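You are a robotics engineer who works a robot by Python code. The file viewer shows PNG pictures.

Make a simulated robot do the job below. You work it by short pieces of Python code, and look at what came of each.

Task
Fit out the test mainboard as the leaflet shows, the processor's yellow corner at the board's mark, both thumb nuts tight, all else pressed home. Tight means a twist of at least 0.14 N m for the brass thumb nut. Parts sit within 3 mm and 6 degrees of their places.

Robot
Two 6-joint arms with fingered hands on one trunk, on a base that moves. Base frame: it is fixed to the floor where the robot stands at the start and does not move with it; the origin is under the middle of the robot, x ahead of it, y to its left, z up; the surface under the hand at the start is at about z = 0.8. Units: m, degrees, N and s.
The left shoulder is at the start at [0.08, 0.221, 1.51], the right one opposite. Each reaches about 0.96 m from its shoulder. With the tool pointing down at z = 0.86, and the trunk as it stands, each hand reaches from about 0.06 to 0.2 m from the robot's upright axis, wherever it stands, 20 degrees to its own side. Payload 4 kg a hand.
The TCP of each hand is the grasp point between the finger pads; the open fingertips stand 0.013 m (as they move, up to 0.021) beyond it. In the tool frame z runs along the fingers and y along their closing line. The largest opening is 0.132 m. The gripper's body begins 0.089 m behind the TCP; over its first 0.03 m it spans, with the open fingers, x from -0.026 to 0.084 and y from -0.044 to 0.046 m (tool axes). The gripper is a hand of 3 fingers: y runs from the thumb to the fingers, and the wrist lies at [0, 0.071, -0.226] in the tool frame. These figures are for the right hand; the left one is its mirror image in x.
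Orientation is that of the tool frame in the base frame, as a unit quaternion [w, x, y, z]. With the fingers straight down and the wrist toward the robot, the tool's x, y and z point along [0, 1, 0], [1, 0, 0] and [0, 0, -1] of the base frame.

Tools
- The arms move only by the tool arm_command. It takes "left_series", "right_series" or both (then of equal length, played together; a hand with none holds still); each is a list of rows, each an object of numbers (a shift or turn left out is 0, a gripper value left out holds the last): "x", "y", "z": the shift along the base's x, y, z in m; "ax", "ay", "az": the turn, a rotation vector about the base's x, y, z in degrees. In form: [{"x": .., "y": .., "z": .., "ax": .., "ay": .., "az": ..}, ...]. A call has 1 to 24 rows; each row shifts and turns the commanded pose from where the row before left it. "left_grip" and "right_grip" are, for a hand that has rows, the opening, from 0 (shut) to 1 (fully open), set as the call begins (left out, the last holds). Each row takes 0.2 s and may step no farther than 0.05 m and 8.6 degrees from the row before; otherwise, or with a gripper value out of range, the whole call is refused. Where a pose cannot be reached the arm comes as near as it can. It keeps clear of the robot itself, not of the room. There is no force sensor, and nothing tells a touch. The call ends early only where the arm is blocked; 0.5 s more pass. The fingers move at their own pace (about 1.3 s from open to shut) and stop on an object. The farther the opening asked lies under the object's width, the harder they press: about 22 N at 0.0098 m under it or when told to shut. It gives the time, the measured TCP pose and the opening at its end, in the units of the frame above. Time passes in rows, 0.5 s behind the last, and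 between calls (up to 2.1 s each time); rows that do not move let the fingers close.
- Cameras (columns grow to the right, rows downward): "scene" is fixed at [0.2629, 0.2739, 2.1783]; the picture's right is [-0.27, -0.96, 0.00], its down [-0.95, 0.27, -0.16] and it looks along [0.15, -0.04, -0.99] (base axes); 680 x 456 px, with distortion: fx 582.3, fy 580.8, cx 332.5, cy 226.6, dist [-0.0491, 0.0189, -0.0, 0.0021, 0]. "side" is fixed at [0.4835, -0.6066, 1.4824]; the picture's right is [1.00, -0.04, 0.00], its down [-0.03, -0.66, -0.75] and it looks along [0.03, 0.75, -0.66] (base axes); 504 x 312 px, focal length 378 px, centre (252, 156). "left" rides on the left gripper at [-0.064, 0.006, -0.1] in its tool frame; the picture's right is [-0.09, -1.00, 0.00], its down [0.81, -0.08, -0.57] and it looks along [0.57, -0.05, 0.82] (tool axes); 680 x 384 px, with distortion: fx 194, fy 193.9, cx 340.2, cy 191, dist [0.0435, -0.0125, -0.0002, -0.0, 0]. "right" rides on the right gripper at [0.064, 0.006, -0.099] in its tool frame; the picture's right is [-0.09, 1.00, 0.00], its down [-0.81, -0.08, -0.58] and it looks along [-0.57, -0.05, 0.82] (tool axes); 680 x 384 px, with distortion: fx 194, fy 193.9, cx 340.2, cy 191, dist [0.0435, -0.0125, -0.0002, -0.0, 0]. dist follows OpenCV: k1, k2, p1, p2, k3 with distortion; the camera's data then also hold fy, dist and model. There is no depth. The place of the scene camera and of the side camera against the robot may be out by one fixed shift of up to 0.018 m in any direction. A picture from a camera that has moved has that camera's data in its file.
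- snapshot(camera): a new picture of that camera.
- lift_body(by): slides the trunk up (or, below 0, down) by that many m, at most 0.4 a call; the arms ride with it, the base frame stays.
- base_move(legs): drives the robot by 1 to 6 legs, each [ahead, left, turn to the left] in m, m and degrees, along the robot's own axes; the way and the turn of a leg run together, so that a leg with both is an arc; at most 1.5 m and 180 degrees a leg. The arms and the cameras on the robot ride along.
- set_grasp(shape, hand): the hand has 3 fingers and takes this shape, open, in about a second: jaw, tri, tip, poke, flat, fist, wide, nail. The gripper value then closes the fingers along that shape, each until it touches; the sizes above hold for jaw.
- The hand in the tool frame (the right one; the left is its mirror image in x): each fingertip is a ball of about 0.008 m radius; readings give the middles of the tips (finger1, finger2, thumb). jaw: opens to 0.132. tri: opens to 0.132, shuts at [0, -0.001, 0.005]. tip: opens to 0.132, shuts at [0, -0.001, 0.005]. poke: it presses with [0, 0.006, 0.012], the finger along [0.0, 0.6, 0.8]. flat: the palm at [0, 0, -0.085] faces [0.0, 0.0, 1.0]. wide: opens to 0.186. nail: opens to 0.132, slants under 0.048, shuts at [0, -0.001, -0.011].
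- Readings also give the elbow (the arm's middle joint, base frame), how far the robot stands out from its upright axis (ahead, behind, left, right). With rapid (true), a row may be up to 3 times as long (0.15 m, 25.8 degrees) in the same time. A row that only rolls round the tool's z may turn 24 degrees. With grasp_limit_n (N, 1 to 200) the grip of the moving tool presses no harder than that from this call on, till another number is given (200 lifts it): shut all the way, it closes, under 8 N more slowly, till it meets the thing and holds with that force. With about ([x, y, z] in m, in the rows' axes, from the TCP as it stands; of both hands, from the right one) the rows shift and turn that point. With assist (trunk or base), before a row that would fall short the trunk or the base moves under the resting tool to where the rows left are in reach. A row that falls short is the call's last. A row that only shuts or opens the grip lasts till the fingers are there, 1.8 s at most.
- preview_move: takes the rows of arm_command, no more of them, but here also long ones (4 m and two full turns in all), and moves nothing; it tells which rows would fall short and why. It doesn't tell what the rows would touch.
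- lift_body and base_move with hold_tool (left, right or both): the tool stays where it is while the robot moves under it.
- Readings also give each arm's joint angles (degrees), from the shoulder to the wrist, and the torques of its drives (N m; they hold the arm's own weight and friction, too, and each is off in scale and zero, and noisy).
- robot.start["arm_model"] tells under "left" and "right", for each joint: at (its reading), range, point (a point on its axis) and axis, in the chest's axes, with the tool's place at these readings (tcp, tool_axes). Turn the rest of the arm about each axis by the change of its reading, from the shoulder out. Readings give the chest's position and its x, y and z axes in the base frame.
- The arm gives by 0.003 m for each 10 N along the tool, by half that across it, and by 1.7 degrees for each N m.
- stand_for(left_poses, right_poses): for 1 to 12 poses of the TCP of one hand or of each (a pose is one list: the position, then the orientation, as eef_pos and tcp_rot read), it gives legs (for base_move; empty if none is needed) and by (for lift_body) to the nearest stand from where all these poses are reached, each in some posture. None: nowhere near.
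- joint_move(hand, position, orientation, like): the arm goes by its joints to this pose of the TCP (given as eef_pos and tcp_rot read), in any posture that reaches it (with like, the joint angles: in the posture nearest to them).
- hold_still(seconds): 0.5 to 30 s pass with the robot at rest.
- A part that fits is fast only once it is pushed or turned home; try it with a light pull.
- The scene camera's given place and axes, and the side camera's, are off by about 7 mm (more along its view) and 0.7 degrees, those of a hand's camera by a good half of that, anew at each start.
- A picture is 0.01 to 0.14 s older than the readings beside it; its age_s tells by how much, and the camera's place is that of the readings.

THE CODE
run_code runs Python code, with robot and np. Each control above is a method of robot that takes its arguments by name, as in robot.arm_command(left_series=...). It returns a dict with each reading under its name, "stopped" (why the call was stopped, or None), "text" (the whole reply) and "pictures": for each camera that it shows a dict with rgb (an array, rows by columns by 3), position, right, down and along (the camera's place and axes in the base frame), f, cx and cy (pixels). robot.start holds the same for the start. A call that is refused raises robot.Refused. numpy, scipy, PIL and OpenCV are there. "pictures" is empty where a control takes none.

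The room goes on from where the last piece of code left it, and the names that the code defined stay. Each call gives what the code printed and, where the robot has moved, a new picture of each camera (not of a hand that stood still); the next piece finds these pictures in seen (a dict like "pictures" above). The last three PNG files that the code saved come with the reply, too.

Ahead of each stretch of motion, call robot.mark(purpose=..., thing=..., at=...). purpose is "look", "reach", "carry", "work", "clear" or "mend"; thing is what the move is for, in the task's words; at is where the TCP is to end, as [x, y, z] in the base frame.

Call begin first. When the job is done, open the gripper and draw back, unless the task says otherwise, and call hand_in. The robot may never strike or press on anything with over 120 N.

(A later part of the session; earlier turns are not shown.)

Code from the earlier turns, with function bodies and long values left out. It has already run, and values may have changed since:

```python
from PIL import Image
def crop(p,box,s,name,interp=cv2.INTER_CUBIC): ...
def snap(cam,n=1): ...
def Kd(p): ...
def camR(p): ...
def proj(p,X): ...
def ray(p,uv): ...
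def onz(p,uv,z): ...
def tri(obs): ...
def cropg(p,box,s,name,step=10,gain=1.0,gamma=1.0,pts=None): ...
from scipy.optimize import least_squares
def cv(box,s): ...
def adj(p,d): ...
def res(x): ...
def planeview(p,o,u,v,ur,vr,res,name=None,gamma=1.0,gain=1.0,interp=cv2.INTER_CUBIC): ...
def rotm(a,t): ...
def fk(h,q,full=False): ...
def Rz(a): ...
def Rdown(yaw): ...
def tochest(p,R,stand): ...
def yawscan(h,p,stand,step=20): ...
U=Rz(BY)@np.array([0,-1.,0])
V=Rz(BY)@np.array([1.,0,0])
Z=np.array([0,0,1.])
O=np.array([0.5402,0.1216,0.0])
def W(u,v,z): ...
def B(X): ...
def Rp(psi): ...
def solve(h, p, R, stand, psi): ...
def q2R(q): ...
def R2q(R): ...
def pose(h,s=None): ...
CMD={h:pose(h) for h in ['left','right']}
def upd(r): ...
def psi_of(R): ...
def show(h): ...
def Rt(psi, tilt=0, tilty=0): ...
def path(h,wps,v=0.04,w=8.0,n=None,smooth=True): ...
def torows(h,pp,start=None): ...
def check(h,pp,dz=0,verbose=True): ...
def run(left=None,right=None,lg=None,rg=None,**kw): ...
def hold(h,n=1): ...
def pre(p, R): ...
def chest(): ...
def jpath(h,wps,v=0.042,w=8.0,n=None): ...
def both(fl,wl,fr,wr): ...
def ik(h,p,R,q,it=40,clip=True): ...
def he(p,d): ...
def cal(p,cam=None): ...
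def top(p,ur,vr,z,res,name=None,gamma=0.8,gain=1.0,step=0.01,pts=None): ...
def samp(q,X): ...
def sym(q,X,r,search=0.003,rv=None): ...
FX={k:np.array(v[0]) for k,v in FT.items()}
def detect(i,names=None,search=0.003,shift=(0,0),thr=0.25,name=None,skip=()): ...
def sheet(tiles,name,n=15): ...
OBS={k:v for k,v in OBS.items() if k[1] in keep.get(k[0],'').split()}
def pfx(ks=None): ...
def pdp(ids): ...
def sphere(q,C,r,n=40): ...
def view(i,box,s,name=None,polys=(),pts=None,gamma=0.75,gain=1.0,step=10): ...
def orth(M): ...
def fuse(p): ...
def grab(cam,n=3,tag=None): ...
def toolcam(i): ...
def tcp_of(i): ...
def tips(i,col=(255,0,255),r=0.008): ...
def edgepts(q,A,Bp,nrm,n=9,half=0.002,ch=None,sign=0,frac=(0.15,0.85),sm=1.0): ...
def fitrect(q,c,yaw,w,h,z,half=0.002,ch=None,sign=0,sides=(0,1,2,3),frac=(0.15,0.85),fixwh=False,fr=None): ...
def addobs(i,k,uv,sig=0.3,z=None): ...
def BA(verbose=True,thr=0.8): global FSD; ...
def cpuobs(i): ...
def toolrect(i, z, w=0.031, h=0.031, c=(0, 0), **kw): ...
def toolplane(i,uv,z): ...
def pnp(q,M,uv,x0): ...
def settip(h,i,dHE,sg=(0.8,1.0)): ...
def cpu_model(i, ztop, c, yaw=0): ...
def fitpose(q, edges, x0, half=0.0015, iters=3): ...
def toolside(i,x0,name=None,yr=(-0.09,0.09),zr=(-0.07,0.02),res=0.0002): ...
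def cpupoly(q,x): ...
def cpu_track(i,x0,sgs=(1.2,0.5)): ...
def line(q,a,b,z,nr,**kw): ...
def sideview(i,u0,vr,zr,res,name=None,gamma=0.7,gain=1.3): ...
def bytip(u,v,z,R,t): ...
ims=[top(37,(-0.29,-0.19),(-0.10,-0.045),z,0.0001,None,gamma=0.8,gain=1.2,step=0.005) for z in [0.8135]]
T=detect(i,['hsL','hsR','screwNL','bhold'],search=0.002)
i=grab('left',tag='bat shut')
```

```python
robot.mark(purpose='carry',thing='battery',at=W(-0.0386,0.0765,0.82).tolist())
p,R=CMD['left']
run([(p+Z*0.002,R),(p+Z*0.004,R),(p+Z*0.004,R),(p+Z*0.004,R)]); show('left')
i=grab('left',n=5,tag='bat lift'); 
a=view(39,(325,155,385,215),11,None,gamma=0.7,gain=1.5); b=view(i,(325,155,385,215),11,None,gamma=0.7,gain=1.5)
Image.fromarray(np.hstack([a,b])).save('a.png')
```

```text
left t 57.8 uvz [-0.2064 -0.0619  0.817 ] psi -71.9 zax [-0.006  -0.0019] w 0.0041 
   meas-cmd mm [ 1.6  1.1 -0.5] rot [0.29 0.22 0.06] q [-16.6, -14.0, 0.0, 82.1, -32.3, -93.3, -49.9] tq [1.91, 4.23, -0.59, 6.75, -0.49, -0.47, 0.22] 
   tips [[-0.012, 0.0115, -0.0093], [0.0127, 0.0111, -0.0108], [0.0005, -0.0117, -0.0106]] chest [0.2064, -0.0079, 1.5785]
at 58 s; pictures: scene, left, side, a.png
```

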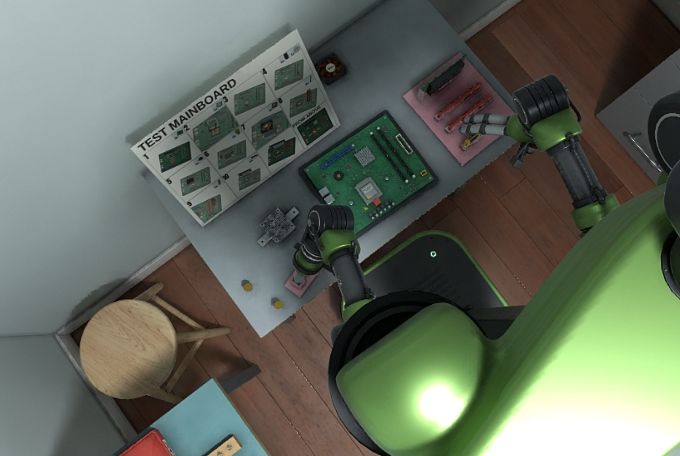

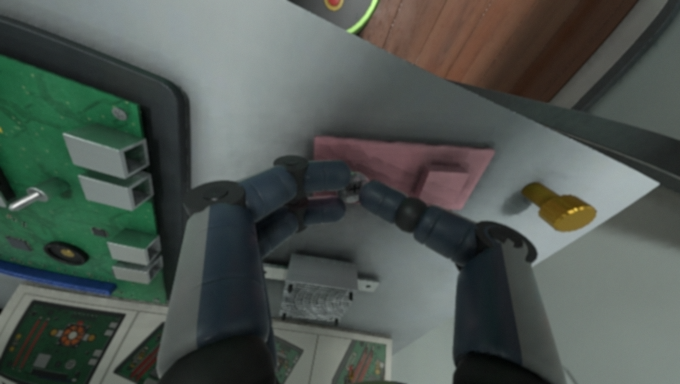

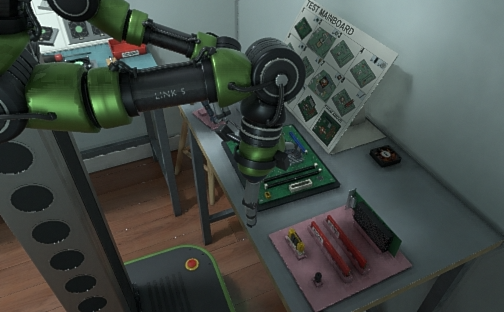

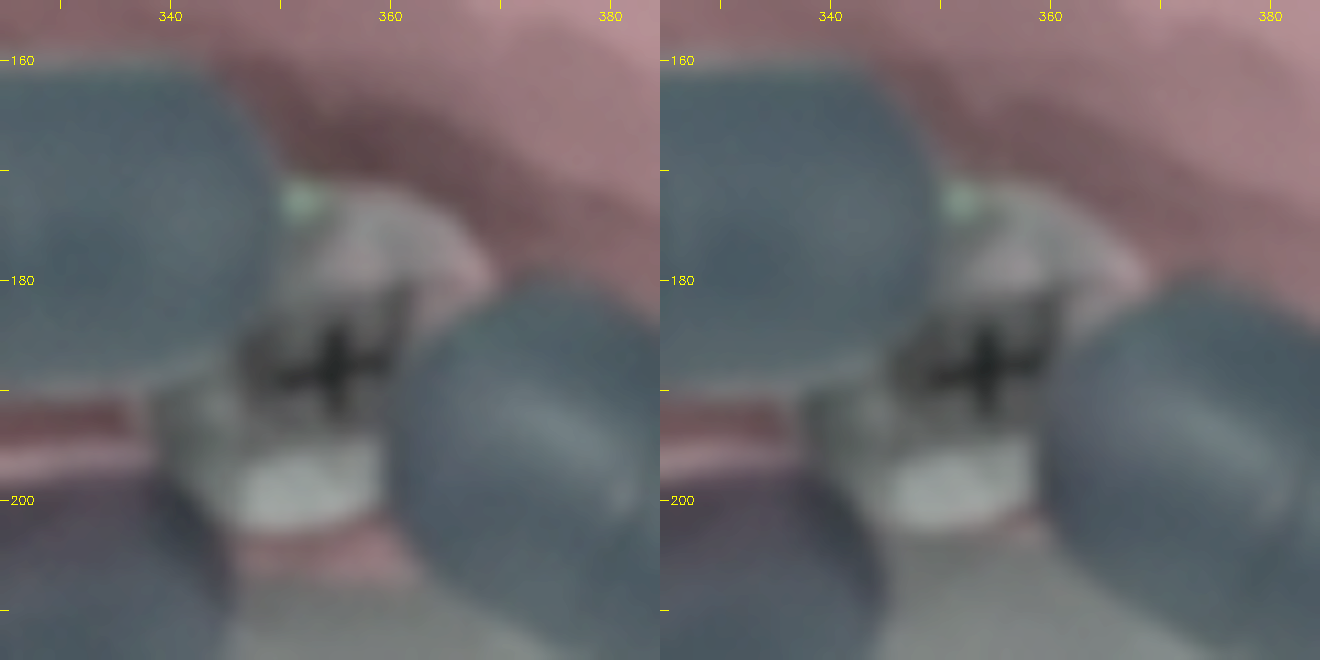

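```python
q=toolcam(40); r=ray(q,np.array([354.1,188.0])); print('cross at x=0.2:',(q['position']+r*(0.0002-q['position'][0])/r[0])*1e3)
print('before',toolplane(38,np.array([351.9,184.9]),-0.0031)*1e3)
p,R=CMD['left']; CMD['left']=(p,pose('left')[1]); hb=FX['bhold']
wps=[(W(-0.203,-0.059,0.838),Rt(-73,0)),(W(-0.175,-0.04,0.858),Rt(-77,0)),(W(-0.075,0.05,0.860),Rt(-87,0)),(W(-0.042,0.073,0.846),Rt(-90,0)),(W(hb[0],hb[1],0.829),Rt(-90,0))]
pl=path('left',wps,v=[0.015,0.03,0.04,0.03,0.012]); ok=check('left',pl)
if ok:
    run(pl); show('left')
    i=grab('left',n=4,tag='bat over holder'); T=detect(i,['screwNL','screwFL','screwFR','chipA','chipB','chipD','key1','key2','screwNR'],search=0.003); sheet(T,'b.png'); BA(); print(B(tcp_of(i)[0]))
    view(i,(300,140,420,235),8,'a.png',tips(i),gamma=0.6,gain=1.3);
```

```text
cross at x=0.2: [ 0.2    -1.1375 -4.5521]
before [-0.8663  0.207  -3.1   ]
left n 10 ok min [ -34.  -15.   52.  -32. -101.  -54.] max [-16.  14.  89. -32. -92. -50.] end [-34.  14.  52. -32. -92. -50.] e 0.0000
left t 60.3 uvz [-0.039   0.0787  0.8305] psi -89.9 zax [ 0.0016 -0.0023] w 0.0041 
   meas-cmd mm [-0.4  2.3  1.5] rot [-0.13  0.09  0.06] q [-34.0, 14.7, 0.0, 52.0, -32.0, -91.6, -49.6] tq [2.3, 14.6, -0.78, 5.86, -0.48, -0.37, 0.26] 
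   tips [[-0.0118, 0.0111, -0.0107], [0.0127, 0.0111, -0.0108], [0.0005, -0.0117, -0.0106]] chest [0.2063, -0.0094, 1.5797]
41 left screwFL(-0.5,0.5|0.01) screwFR(-0.4,0.3|0.04) chipA!(2.2,-1.9|0.25) chipB(-0.2,0.2|0.10) key1(2.4,0.0|0.06) key2!(1.7,5.0|0.09)
cost 139.8 nobs 496 tip [ 0.8 -0.4 -0.  -0.5  0.3 -0.4]
left HE mm [-6.57 -0.56  3.05] deg [-0.26 -0.19 -0.03] sd [0.23 0.29 0.4 ] [0.08 0.06 0.06]
right HE mm [-2.09 -0.41  2.97] deg [ 0.28 -0.08  0.3 ] sd [1.   1.26 0.86] [0.22 0.15 0.14]
big: []
[-0.0384  0.0789  0.8294]
at 60 s; pictures: scene, left, side, b.png, a.png
```

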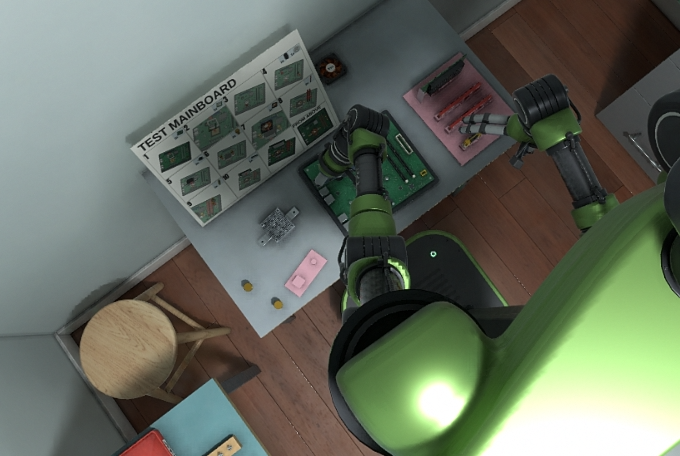

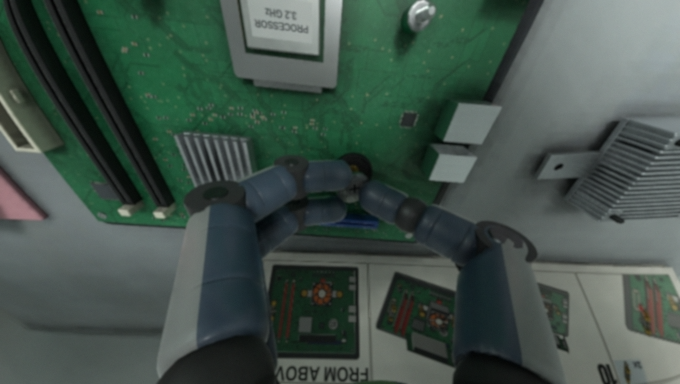

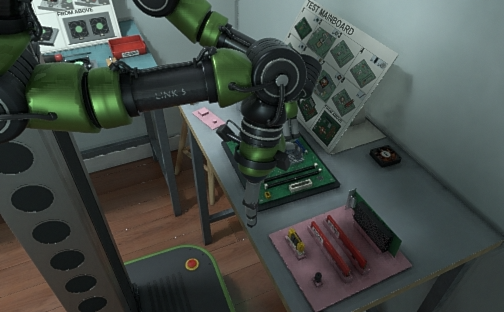

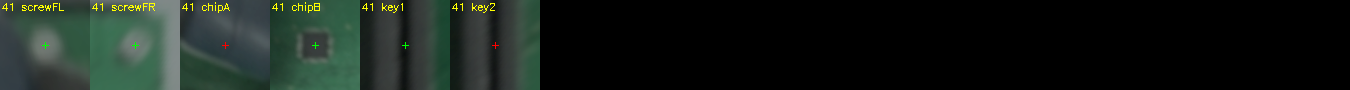

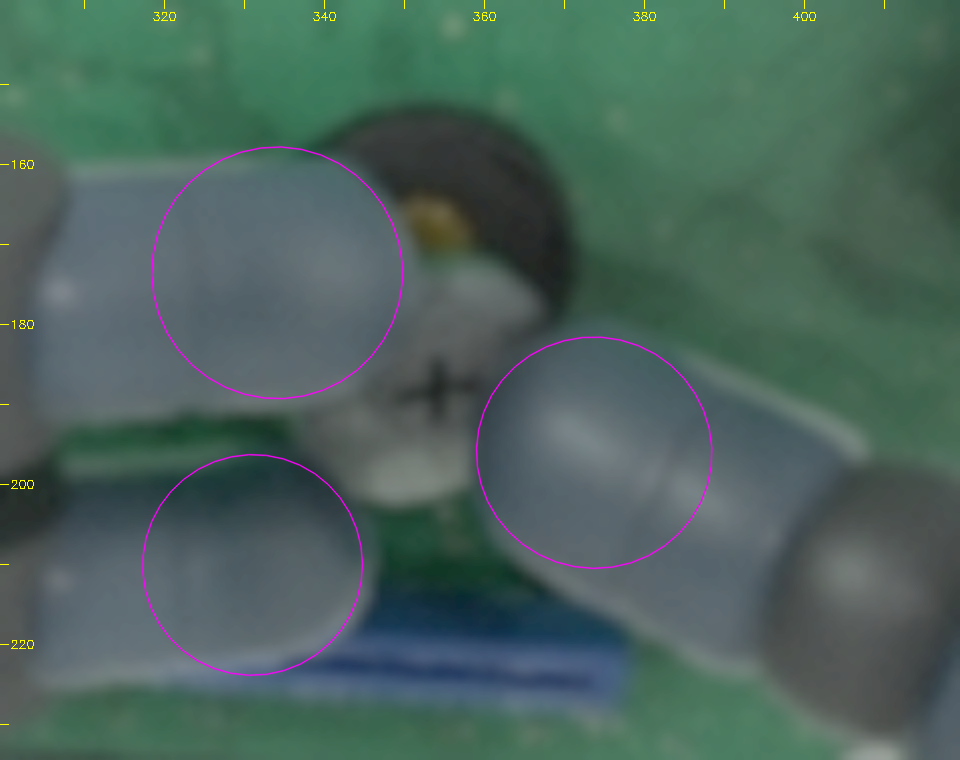

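```python
OBS.pop((41,'key1'),None); OBS.pop((34,'key2'),None)
def fitcirc(q,c,r,z,angs,half=0.0015,ch=None,sign=0,fixr=False,fr=None):
    o,ex,ey,ez=fr or (O,U,V,Z); x=np.array([c[0],c[1],r])
    for it in range(2):
        E=[]
        for a in np.radians(angs):
            nr=ex*np.cos(a)+ey*np.sin(a); tg=-ex*np.sin(a)+ey*np.cos(a); M=o+ex*x[0]+ey*x[1]+ez*z+nr*x[2]
            E.append(edgepts(q,M-tg*0.0004,M+tg*0.0004,nr,n=1,half=half,ch=ch,sign=sign,frac=(0.5,0.5))[0]-o)
        E=np.array(E); E=np.c_[E@ex,E@ey]
        so=least_squares(lambda y:np.r_[(np.linalg.norm(E-y[:2],axis=1)-y[2])*1e3,(y[2]-r)*(1e5 if fixr else 1)],x,loss='soft_l1',f_scale=0.15); x=so.x
    return np.r_[x*1e3,np.sqrt(np.mean(so.fun**2))]
BA(); print(B(tcp_of(41)[0])); pfx(['bhold'])
for i in [0,2]: print(i,fitcirc(cal(i),hb,0.012,0.8185,np.arange(0,360,15),ch=[-1,1,0],sign=1))
print(fitcirc(cal(41),hb,0.012,0.8185,np.arange(160,315,8),ch=[-1,1,0],sign=1))
top(41,(-0.0585,-0.0185),(0.056,0.096),0.8185,0.00005,'a.png',gamma=0.7,gain=2.2,step=0.005,pts=[FX['bhold']]);
```

```text
cost 122.9 nobs 492 tip [ 0.9 -0.4 -0.1 -0.5  0.3 -0.5]
left HE mm [-6.58 -0.49  3.01] deg [-0.23 -0.18 -0.03] sd [0.23 0.29 0.4 ] [0.08 0.06 0.06]
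right HE mm [-1.58 -1.1   2.86] deg [ 0.15 -0.2   0.33] sd [1.   1.27 0.86] [0.22 0.15 0.14]
big: []
[-0.0382  0.0786  0.8298]
bhold [-38.6  76.4 818.4] [0.3 0.3 0.5] | 
0 [-38.6288  76.3127  12.3833   0.1269]
2 [-38.5746  76.314   12.3254   0.0614]
[-38.2199  77.1125  13.0519   0.2155]
at 60 s; pictures: a.png
```

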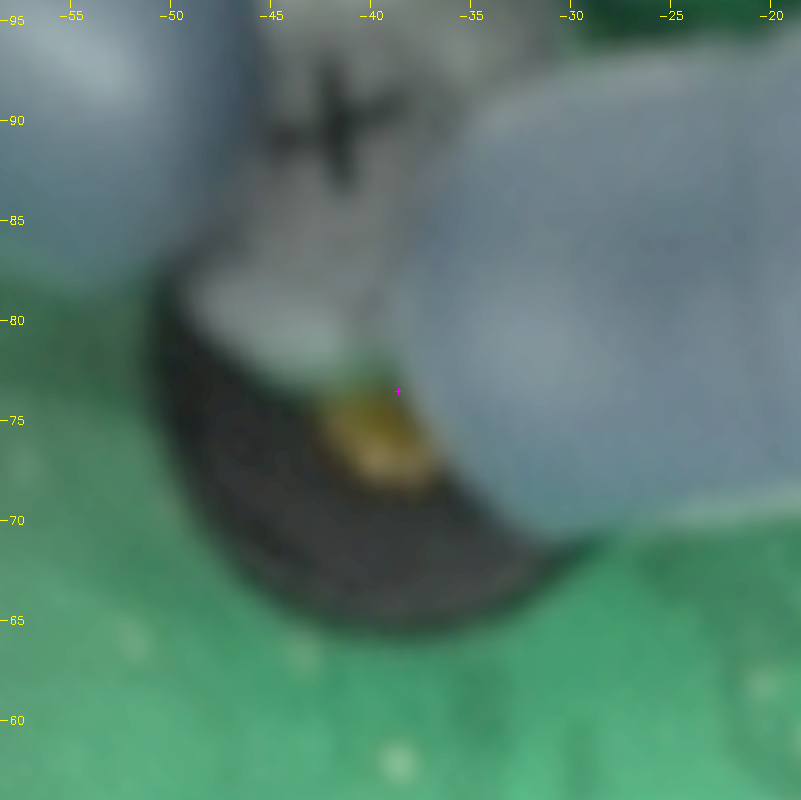

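```python
CMD['left']=tcp_of(41); p,R=CMD['left']
run([(W(-0.0391,0.0762,0.826),R),(W(-0.0391,0.0762,0.8225),R)]); show('left')
i=grab('left',n=4,tag='bat low'); T=detect(i,['screwFL','screwFR','chipB'],search=0.002); sheet(T,'b.png'); BA(False); print(B(tcp_of(i)[0]))
print(fitcirc(cal(i),hb,0.0123,0.8185,np.arange(200,305,8),ch=[-1,1,0],sign=1,fixr=True),fitcirc(cal(41),hb,0.0123,0.8185,np.arange(200,305,8),ch=[-1,1,0],sign=1,fixr=True))
top(i,(-0.0585,-0.0185),(0.056,0.096),0.8195,0.00005,'a.png',gamma=0.7,gain=2.2,step=0.005,pts=[FX['bhold']]);
```

```text
left t 61.0 uvz [-0.0395  0.0751  0.8201] psi -89.9 zax [ 0.0016 -0.0023] w 0.0041 
   meas-cmd mm [-0.4 -1.1 -2.4] rot [0.06 0.07 0.08] q [-34.2, 15.1, 0.0, 49.9, -31.9, -90.2, -48.5] tq [1.92, 14.58, -0.25, 6.14, -0.44, -0.38, 0.29] 
   tips [[-0.0118, 0.0111, -0.0107], [0.0127, 0.0111, -0.0108], [0.0005, -0.0117, -0.0106]] chest [0.2065, -0.0095, 1.5797]
42 left screwFL(-0.0,-0.8|0.02) screwFR(-1.9,-0.8|0.05) chipB(-0.0,-0.3|0.05)
[-0.0389  0.0758  0.8213]
[-38.5542  75.9524  12.3      0.3274] [-38.4004  76.2062  12.3      0.0565]
at 61 s; pictures: scene, left, side, b.png, a.png
```

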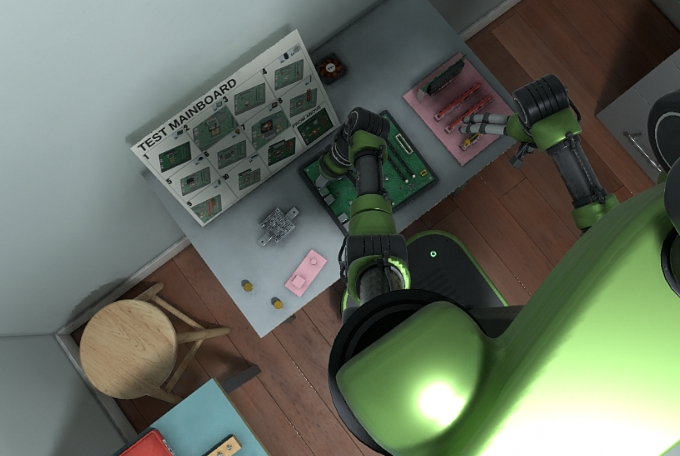

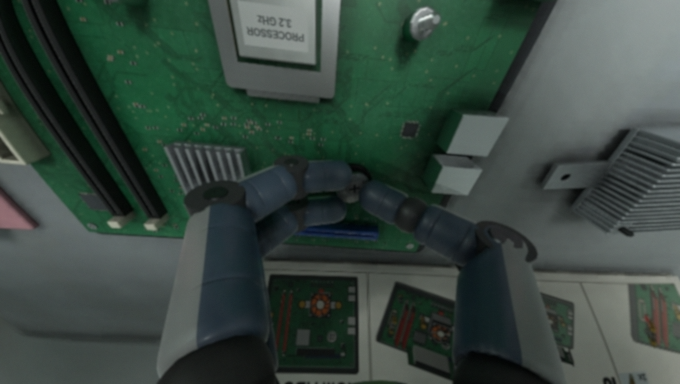

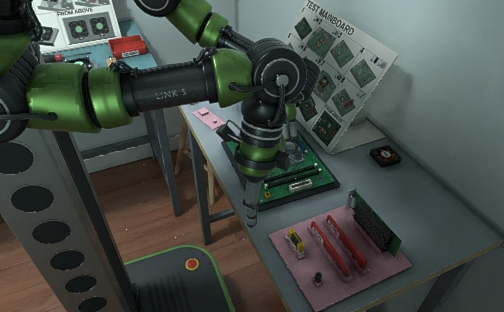

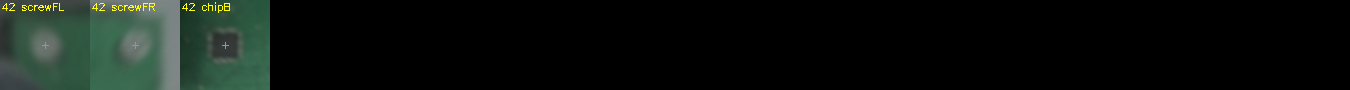

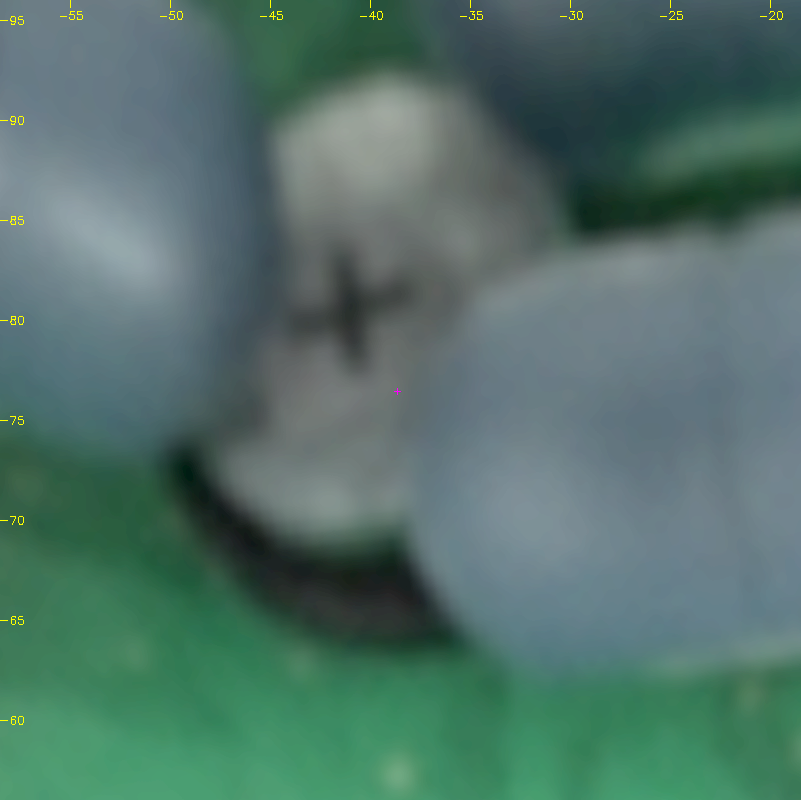

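```python
p,R=CMD['left']
run([(p-Z*0.0009,R)])
robot.mark(purpose='reach',thing='battery',at=W(-0.0245,0.0764,0.821).tolist())
run([(p-Z*0.0009,R),(p-Z*0.0009,R),(p+Z*0.003,R),(p+Z*0.009,R)],lg=0.105); show('left')
i=grab('left',n=4,tag='bat released'); T=detect(i,['screwFL','screwFR','chipB'],search=0.002); BA(False); print(B(tcp_of(i)[0]))
top(i,(-0.0585,-0.0185),(0.056,0.096),0.8215,0.00005,'a.png',gamma=0.7,gain=2.0,step=0.005,pts=[FX['bhold']]);
```

```text
left t 63.5 uvz [-0.0399  0.0767  0.8306] psi -89.9 zax [ 0.0036 -0.0026] w 0.0141 
   meas-cmd mm [-0.8  0.5 -0.9] rot [-0.05  0.05  0.08] q [-34.1, 14.0, 0.0, 53.2, -32.0, -92.1, -49.7] tq [1.91, 13.85, -0.69, 6.33, -0.56, -0.47, 0.19] 
   tips [[-0.0121, 0.0154, -0.011], [0.0117, 0.015, -0.0101], [0.0005, -0.0147, -0.0116]] chest [0.2062, -0.0095, 1.5797]
43 left screwFL(0.4,-0.4|0.01) screwFR(-0.5,-0.0|0.05) chipB(0.2,0.1|0.08)
[-0.039   0.0762  0.8307]
at 63 s; pictures: scene, left, side, a.png
```

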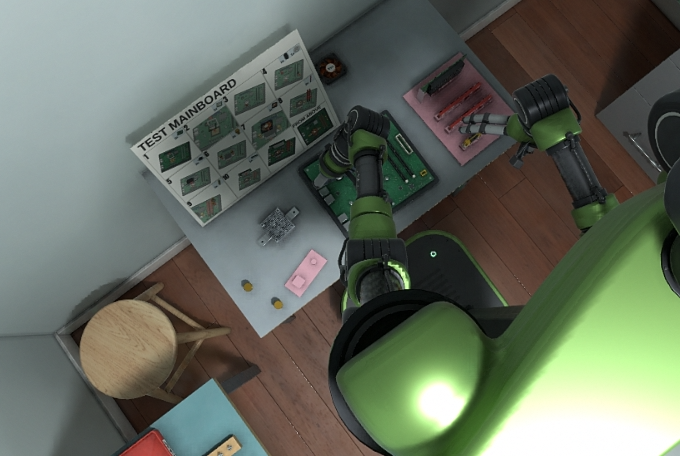

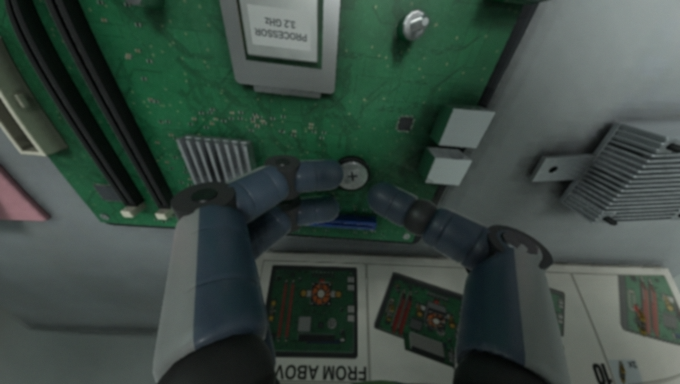

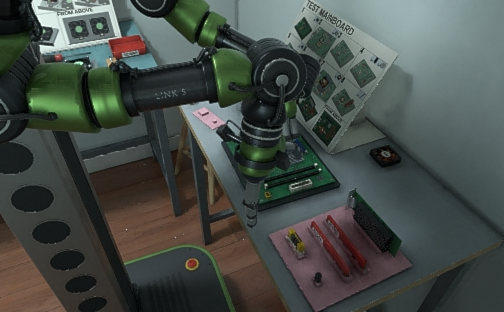

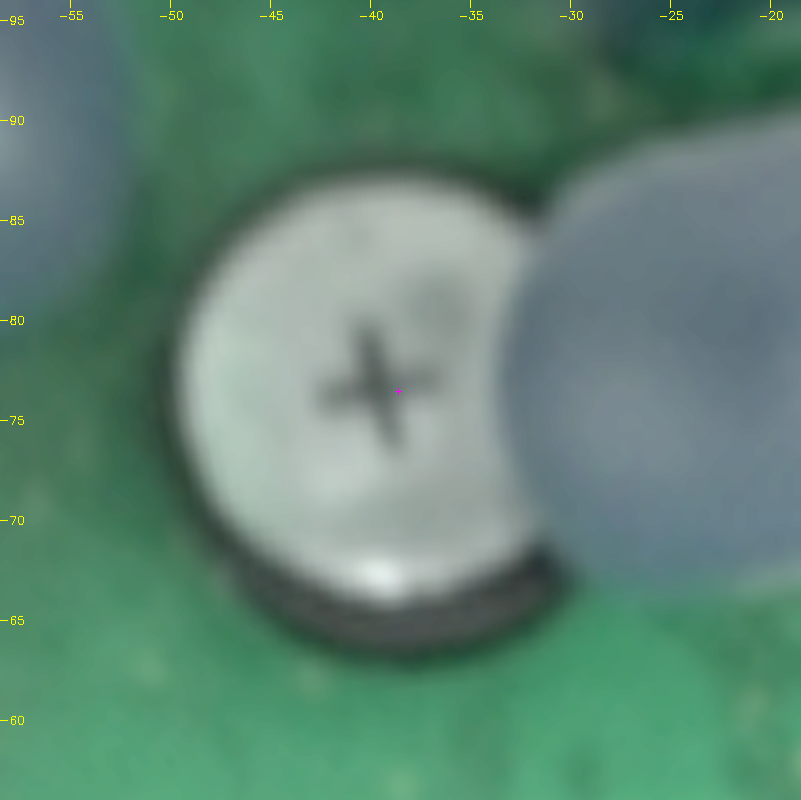

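```python
def crossfit(i,c,z,yaw):
    q=cal(i); g=np.arange(-0.0045,0.00451,0.0002); A,Bq=np.meshgrid(g,g); m=np.hypot(A,Bq)<0.0045; a=A[m]; b=Bq[m]
    I=samp(q,O+(c[0]+a)[:,None]*U+(c[1]+b)[:,None]*V+Z*z)[0].mean(1)
    from scipy.special import erf
    def bar(x,y,L,wd,s): return 0.25*(erf((x+L)/s)-erf((x-L)/s))*(erf((y+wd)/s)-erf((y-wd)/s))
    def f(p):
        x=a*1e3-p[0]; y=b*1e3-p[1]; t1,t2=np.radians(p[2:4])
        b1=bar(x*np.cos(t1)+y*np.sin(t1),-x*np.sin(t1)+y*np.cos(t1),p[4],0.5,p[6]); b2=bar(-x*np.sin(t2)+y*np.cos(t2),x*np.cos(t2)+y*np.sin(t2),p[5],0.5,p[6])
        Am=np.c_[np.ones_like(a),x,y,x*x,y*y,x*y,b1,b2,b1*b2]; return I-Am@np.linalg.lstsq(Am,I,rcond=None)[0]
    so=least_squares(f,[0,0,yaw,yaw,3.1,3.1,0.8]); p=so.x; print(i,'c',np.round(np.array(c[:2])*1e3+p[:2],2),'ang',np.round(p[2:4],1),'len',np.round(p[4:6],2),'rms %.2f'%np.std(so.fun)); return p
for i in [14,25,38]: crossfit(i,FX['bat'],0.8162,18)
crossfit(43,(-0.0396,0.0766),0.8215,12)
print(fitcirc(cal(43),(-0.0396,0.0766),0.010,0.8215,np.arange(70,300,10),ch=[1,1,1],sign=-1),fitcirc(cal(38),FX['bat'],0.010,0.8162,np.arange(90,310,10),ch=[0,1,0],sign=-1))
```

```text
14 c [-208.11  -62.98] ang [24.5 24. ] len [3.18 3.09] rms 1.26
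25 c [-208.37  -62.47] ang [24.8 25. ] len [ 3.02 32.29] rms 10.38
38 c [-207.87  -63.24] ang [23.3 26.2] len [3.21 3.42] rms 1.96
43 c [-39.64  76.64] ang [11.8 14.3] len [3.13 3.16] rms 2.25
[-39.0121  76.5701  10.2458   0.0648] [-206.7926  -63.3559   10.6002    0.2352]
at 63 s; pictures: none, as the robot has not moved
```

```python
CMD['left']=tcp_of(43); R=Rt(-90,5); nt=(0,-0.0135,-0.0003)
robot.mark(purpose='work',thing='battery',at=bytip(-0.0388,0.0765,0.8215,R,nt).tolist())
run([(bytip(-0.044,0.0765,0.829,Rt(-90,2.5),nt),Rt(-90,2.5))]+[(bytip(-0.0388,0.0765,z,R,nt),R) for z in [0.826,0.822,0.818,0.8145]]); show('left')
i=grab('left',n=4,tag='bat press'); T=detect(i,['screwFL','screwFR','chipB'],search=0.002); BA(False); print(B(tcp_of(i)[0]),B(CMD['left'][0]))
top(i,(-0.0585,-0.0185),(0.056,0.096),0.8215,0.00005,'a.png',gamma=0.7,gain=2.0,step=0.005,pts=[FX['bhold']]);
```

```text
left t 64.9 uvz [-0.0268  0.0764  0.82  ] psi -89.9 zax [0.0792 0.0006] w 0.0144 
   meas-cmd mm [-1.5 -0.1  4.6] rot [0.44 0.13 0.09] q [-33.5, 14.4, 0.0, 51.3, -28.9, -87.6, -49.4] tq [0.91, 12.11, -0.48, 5.59, 0.5, 0.99, 0.39] 
   tips [[-0.0121, 0.0154, -0.011], [0.0117, 0.015, -0.0101], [0.0004, -0.0154, -0.0139]] chest [0.2052, -0.0081, 1.5781]
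44 left screwFL(-0.2,0.8|0.02) screwFR(0.8,0.4|0.05) chipB(0.1,0.1|0.05)
[-0.0267  0.0761  0.8197] [-0.0253  0.0765  0.8154]
at 65 s; pictures: scene, left, side, a.png
```

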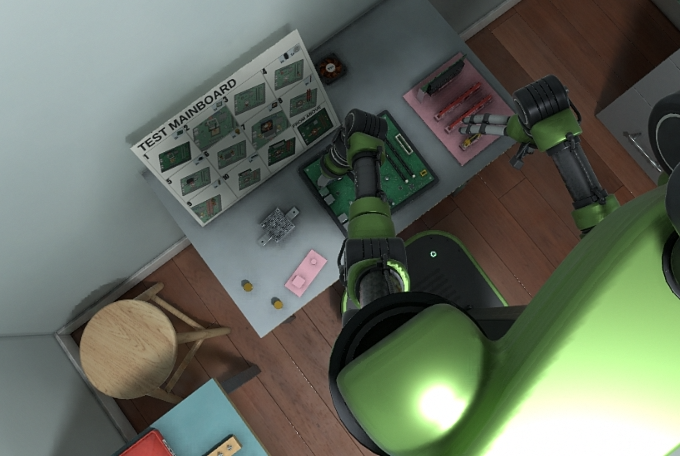

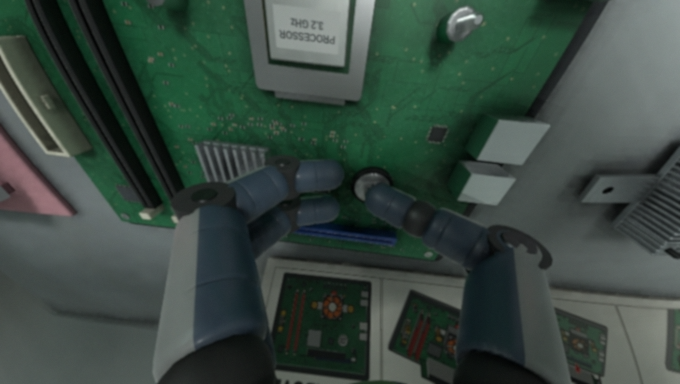

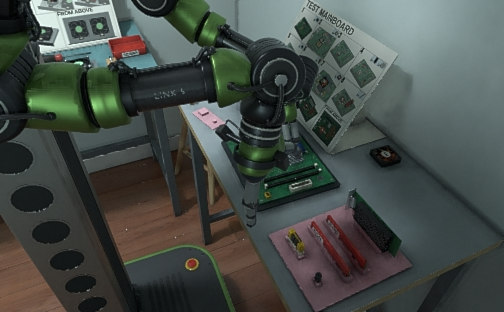

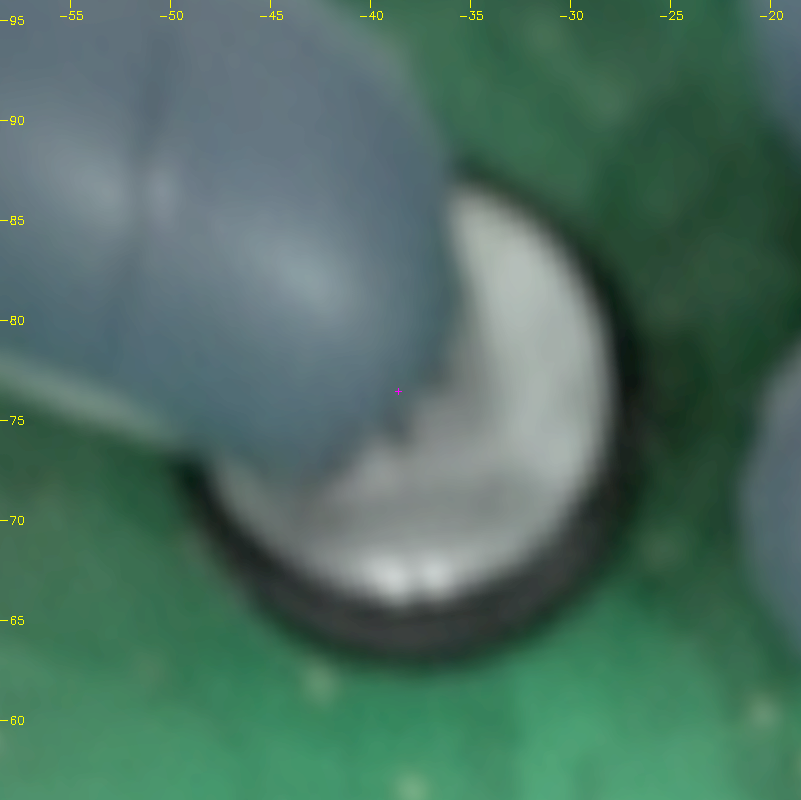

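```python
p,R=CMD['left']
run([(p-Z*0.004,R)]); show('left')
robot.mark(purpose='clear',thing='battery',at=W(-0.04,0.076,0.86).tolist())
run([(p+Z*0.006,R),(W(-0.028,0.076,0.842),Rt(-90,3)),(W(-0.04,0.074,0.862),Rt(-88,0))]); show('left')
i=grab('left',n=4,tag='bat done'); T=detect(i,['screwFL','screwFR','chipB','chipC','chipA','chipD','screwNL'],search=0.002); sheet(T,'b.png'); BA(False); print(B(tcp_of(i)[0]))
crossfit(i,(-0.0386,0.0764),0.8215,12); print(fitcirc(cal(i),(-0.0386,0.0764),0.010,0.8215,np.arange(70,300,10),ch=[1,1,1],sign=-1))
top(i,(-0.0585,-0.0185),(0.056,0.096),0.8215,0.00005,'a.png',gamma=0.7,gain=2.0,step=0.005,pts=[FX['bhold']]);
```

```text
left t 65.7 uvz [-0.027   0.0765  0.82  ] psi -90.0 zax [0.0752 0.0012] w 0.0138 
   meas-cmd mm [-1.7  0.   8.6] rot [ 0.67  0.16 -0.03] q [-33.6, 14.7, 0.0, 50.7, -29.1, -87.6, -49.1] tq [-0.6, 9.28, -0.49, 3.35, 1.55, 2.21, 0.5] 
   tips [[-0.0121, 0.0154, -0.011], [0.0117, 0.015, -0.0101], [0.0003, -0.0136, -0.0143]] chest [0.2039, -0.0078, 1.5795]
left t 67.0 uvz [-0.0389  0.0736  0.8625] psi -88.1 zax [-0.002   0.0003] w 0.012 
   meas-cmd mm [ 1.1 -0.4  0.5] rot [ 0.11  0.02 -0.07] q [-34.2, 11.1, 0.0, 63.1, -31.8, -99.0, -51.8] tq [2.68, 14.0, -0.25, 7.29, -0.7, -0.51, 0.19] 
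   tips [[-0.0121, 0.0154, -0.011], [0.0117, 0.015, -0.0101], [0.0003, -0.0157, -0.0112]] chest [0.2071, -0.0088, 1.5788]
45 left screwFL!(-2.1,-4.9|0.10) screwFR(0.5,-0.3|0.03) chipB(1.0,0.0|0.11) chipC!(-2.0,-1.7|0.43) chipA(0.8,-0.5|0.21)
[-0.0396  0.0737  0.8628]
45 c [-39.01  76.72] ang [12.4 11. ] len [3.09 2.99] rms 1.41
[-38.4763  76.5774  10.2974   0.1164]
at 67 s; pictures: scene, left, side, b.png, a.png
```

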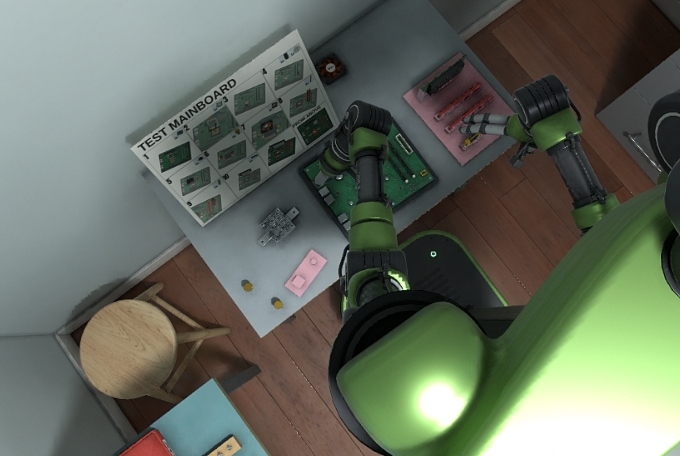

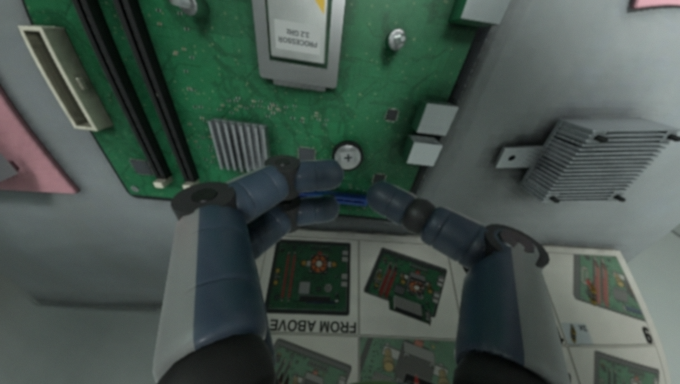

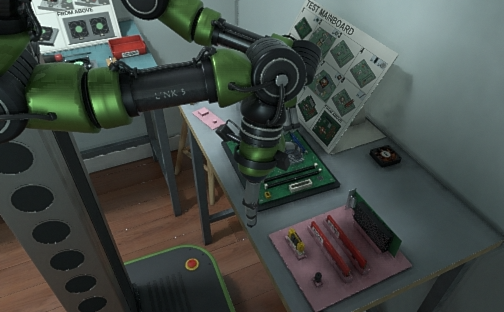

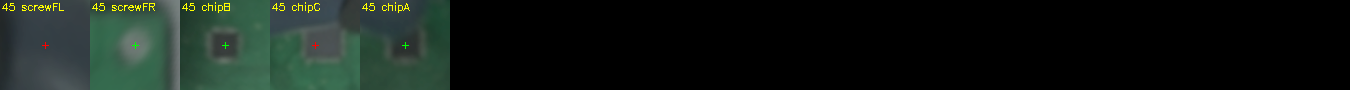

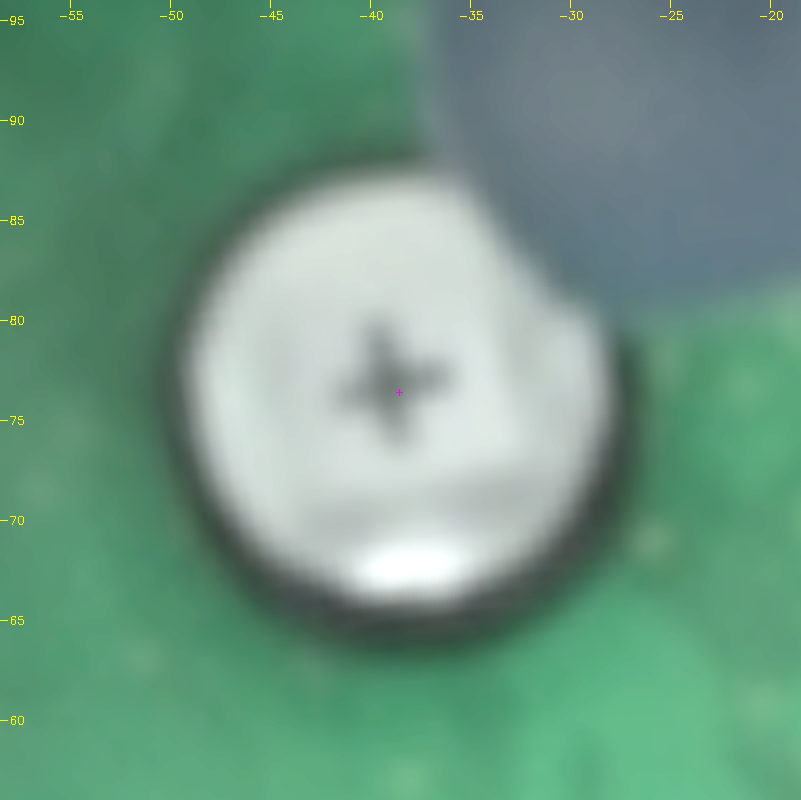

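```python
OBS.pop((45,'chipA'),None)
T=[]
for i in [41,42,43,44,45]: T+=detect(i,['hsR'],search=0.002)
sheet(T,'c.png'); BA(); pfx(['hsL','hsR','jsock','jump'])
a=view(45,(485,105,680,215),6,None,gamma=0.7); b=view(37,(245,235,385,320),8.357,None,gamma=0.7)
Image.fromarray(np.vstack([a,b[:,:a.shape[1]]])).save('a.png')
a=top(30,(0.118,0.146),(-0.048,-0.023),0.826,0.00005,None,step=0.005,gain=1.3); b=top(36,(0.118,0.146),(-0.048,-0.023),0.826,0.00005,None,step=0.005,gain=1.3)
c=top(5,(0.118,0.146),(-0.048,-0.023),0.826,0.00005,None,step=0.005,gain=1.3); d=top(1,(0.118,0.146),(-0.048,-0.023),0.826,0.00005,None,step=0.005,gain=1.3)
Image.fromarray(np.vstack([np.hstack([a,b]),np.hstack([c,d])])).save('b.png')
```

```text
41 left hsR(-0.1,0.3|0.01)
42 left hsR(0.5,0.4|0.00)
43 left hsR(-0.1,0.5|0.00)
44 left hsR(-0.3,0.4|0.00)
45 left hsR(-0.6,0.6|0.00)
cost 135.4 nobs 524 tip [ 1.  -0.4 -0.2 -0.5  0.3 -0.4]
left HE mm [-6.55 -0.54  2.94] deg [-0.24 -0.19 -0.04] sd [0.21 0.28 0.4 ] [0.07 0.05 0.06]
right HE mm [-1.61 -0.98  2.89] deg [ 0.16 -0.18  0.31] sd [1.   1.26 0.85] [0.22 0.15 0.14]
big: []
hsL [-279.    50.9  807.1] [0.3 0.4 0.5] | hsR [-176.3   67.   807. ] [0.3 0.3 0.5] | jsock [130.7 -35.9 824.4] [0.6 0.7 1.4] | jump [360.6 -30.2 827.4] [0.9 0.9 1.4] |
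at 67 s; pictures: c.png, a.png, b.png
```

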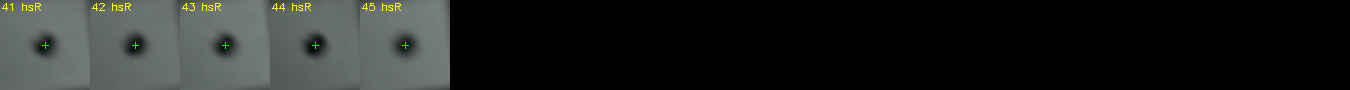

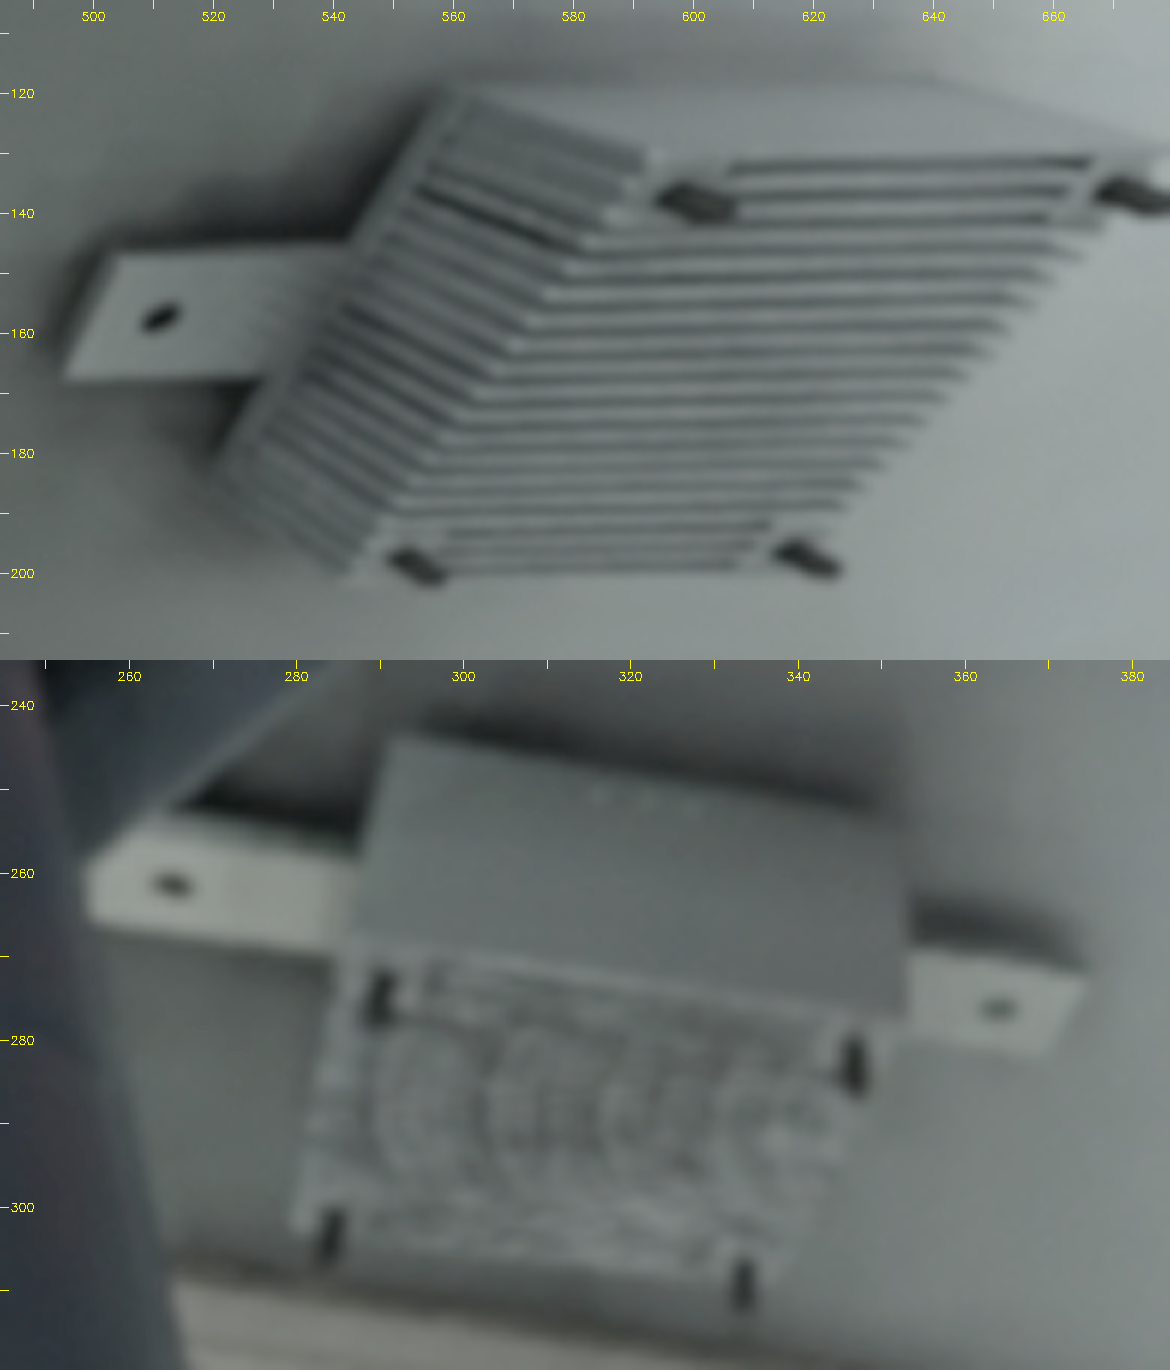

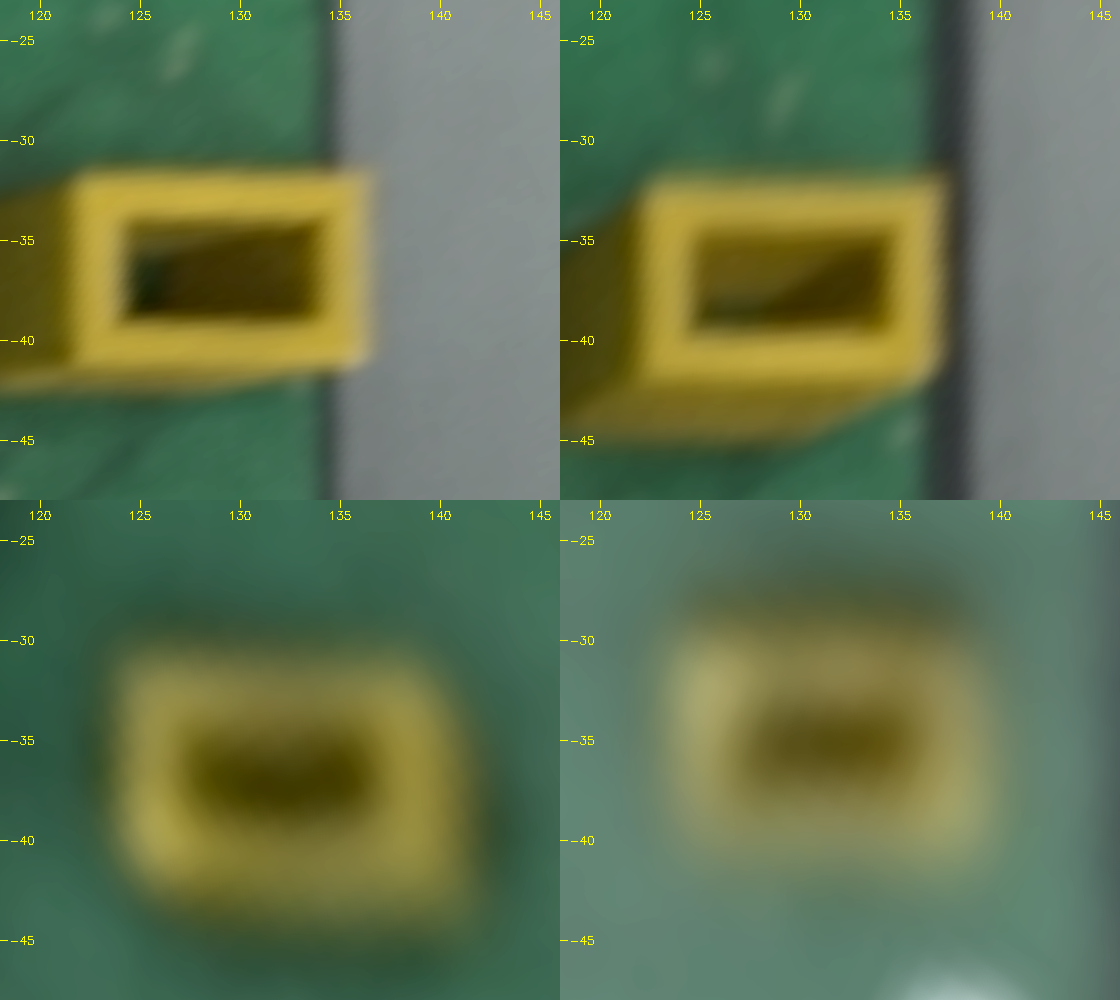

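```python
hc=(FX['hsL']+FX['hsR'])/2; hyaw=np.degrees(np.arctan2(*(FX['hsR']-FX['hsL'])[[1,0]])); print(hc,hyaw)
robot.mark(purpose='reach',thing='jumper',at=W(0.3606,-0.030,0.83).tolist())
upd(robot.set_grasp(shape='jaw',hand='left'))
CMD['left']=tcp_of(45); CMD['right']=pose('right')
wl=[(W(-0.09,0.07,0.885),Rt(-86,0)),(W(hc[0],hc[1],0.885),Rt(-90+hyaw,0))]
wr=[(W(0.33,-0.045,0.895),Rt(12,7))]
pl,pr=both(path,wl,jpath,wr)
ok=check('left',pl)&check('right',pr); print(B(np.array([p for p,R in pr])))
pv=robot.preview_move(left_series=torows('left',pl),right_series=torows('right',pr)); print(pv['text'][:200])
if ok and 'fall short' not in pv['text']:
    run(pl,pr,lg=0.66,rg=0.3,grasp_limit_n=15); show('left'); show('right')
    i=grab('left',tag='hs hover'); j=grab('right',n=5,tag='jumper far'); print(i,j)
    view(j,(230,30,480,230),5,'a.png',gamma=0.7)
```

```text
[-0.2277  0.0589  0.8071] 8.902464527513203
left n 6 ok min [ -32.   -3.   67.  -38. -102.  -71.] max [ -8.   9.  83. -32. -94. -54.] end [ -8.  -3.  83. -38. -94. -71.] e 0.0000
right n 6 ok min [  11.  -29.   96.  -17. -112.  -46.] max [  18.  -13.  123.  -13. -108.  -32.] end [  18.  -13.   96.  -17. -112.  -32.] e 0.0000
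[[ 0.2586 -0.0801  0.9797]
 [ 0.2733 -0.0707  0.9572]
 [ 0.2887 -0.0621  0.9367]
 [ 0.3048 -0.0545  0.9183]
 [ 0.3215 -0.0479  0.9022]
 [ 0.33   -0.045   0.895 ]]
every row is in reach
left fingertips at the last pose, as now bent (base frame): [[0.542, 0.289, 0.879], [0.563, 0.3, 0.879], [0.485, 0.419, 0.88]]
right fingertips at the last pose, as now bent (bas
left t 69.7 uvz [-0.2278  0.0583  0.8847] psi -81.1 zax [ 0.0038 -0.0024] w 0.0885 
   meas-cmd mm [-0.2 -0.7 -0.3] rot [-0.25  0.05 -0.05] q [-8.3, -2.9, 0.0, 83.9, -37.8, -93.8, -71.0] tq [1.82, 8.81, -0.6, 7.55, -0.72, -0.39, 0.37] 
   tips [[-0.0122, 0.0509, 0.0061], [0.0119, 0.0522, 0.005], [0.0004, -0.0528, 0.0041]] chest [0.2068, -0.0076, 1.5798]
right t 69.7 uvz [ 0.3309 -0.0441  0.8945] psi 12.1 zax [-0.0278  0.1164] w 0.0401 
   meas-cmd mm [ 0.9  0.9 -0.5] rot [0.07 0.19 0.09] q [18.0, -12.8, 0.0, 96.2, -17.2, -111.9, -32.6] tq [1.73, 4.85, 2.12, 6.46, -0.45, -0.63, -0.17] 
   tips [[0.0123, 0.0263, 0.005], [-0.0115, 0.0264, 0.0049], [0.0005, -0.0258, 0.0027]] chest [0.2068, -0.0076, 1.5798]
46 47
at 70 s; pictures: scene, right, left, side, a.png
```

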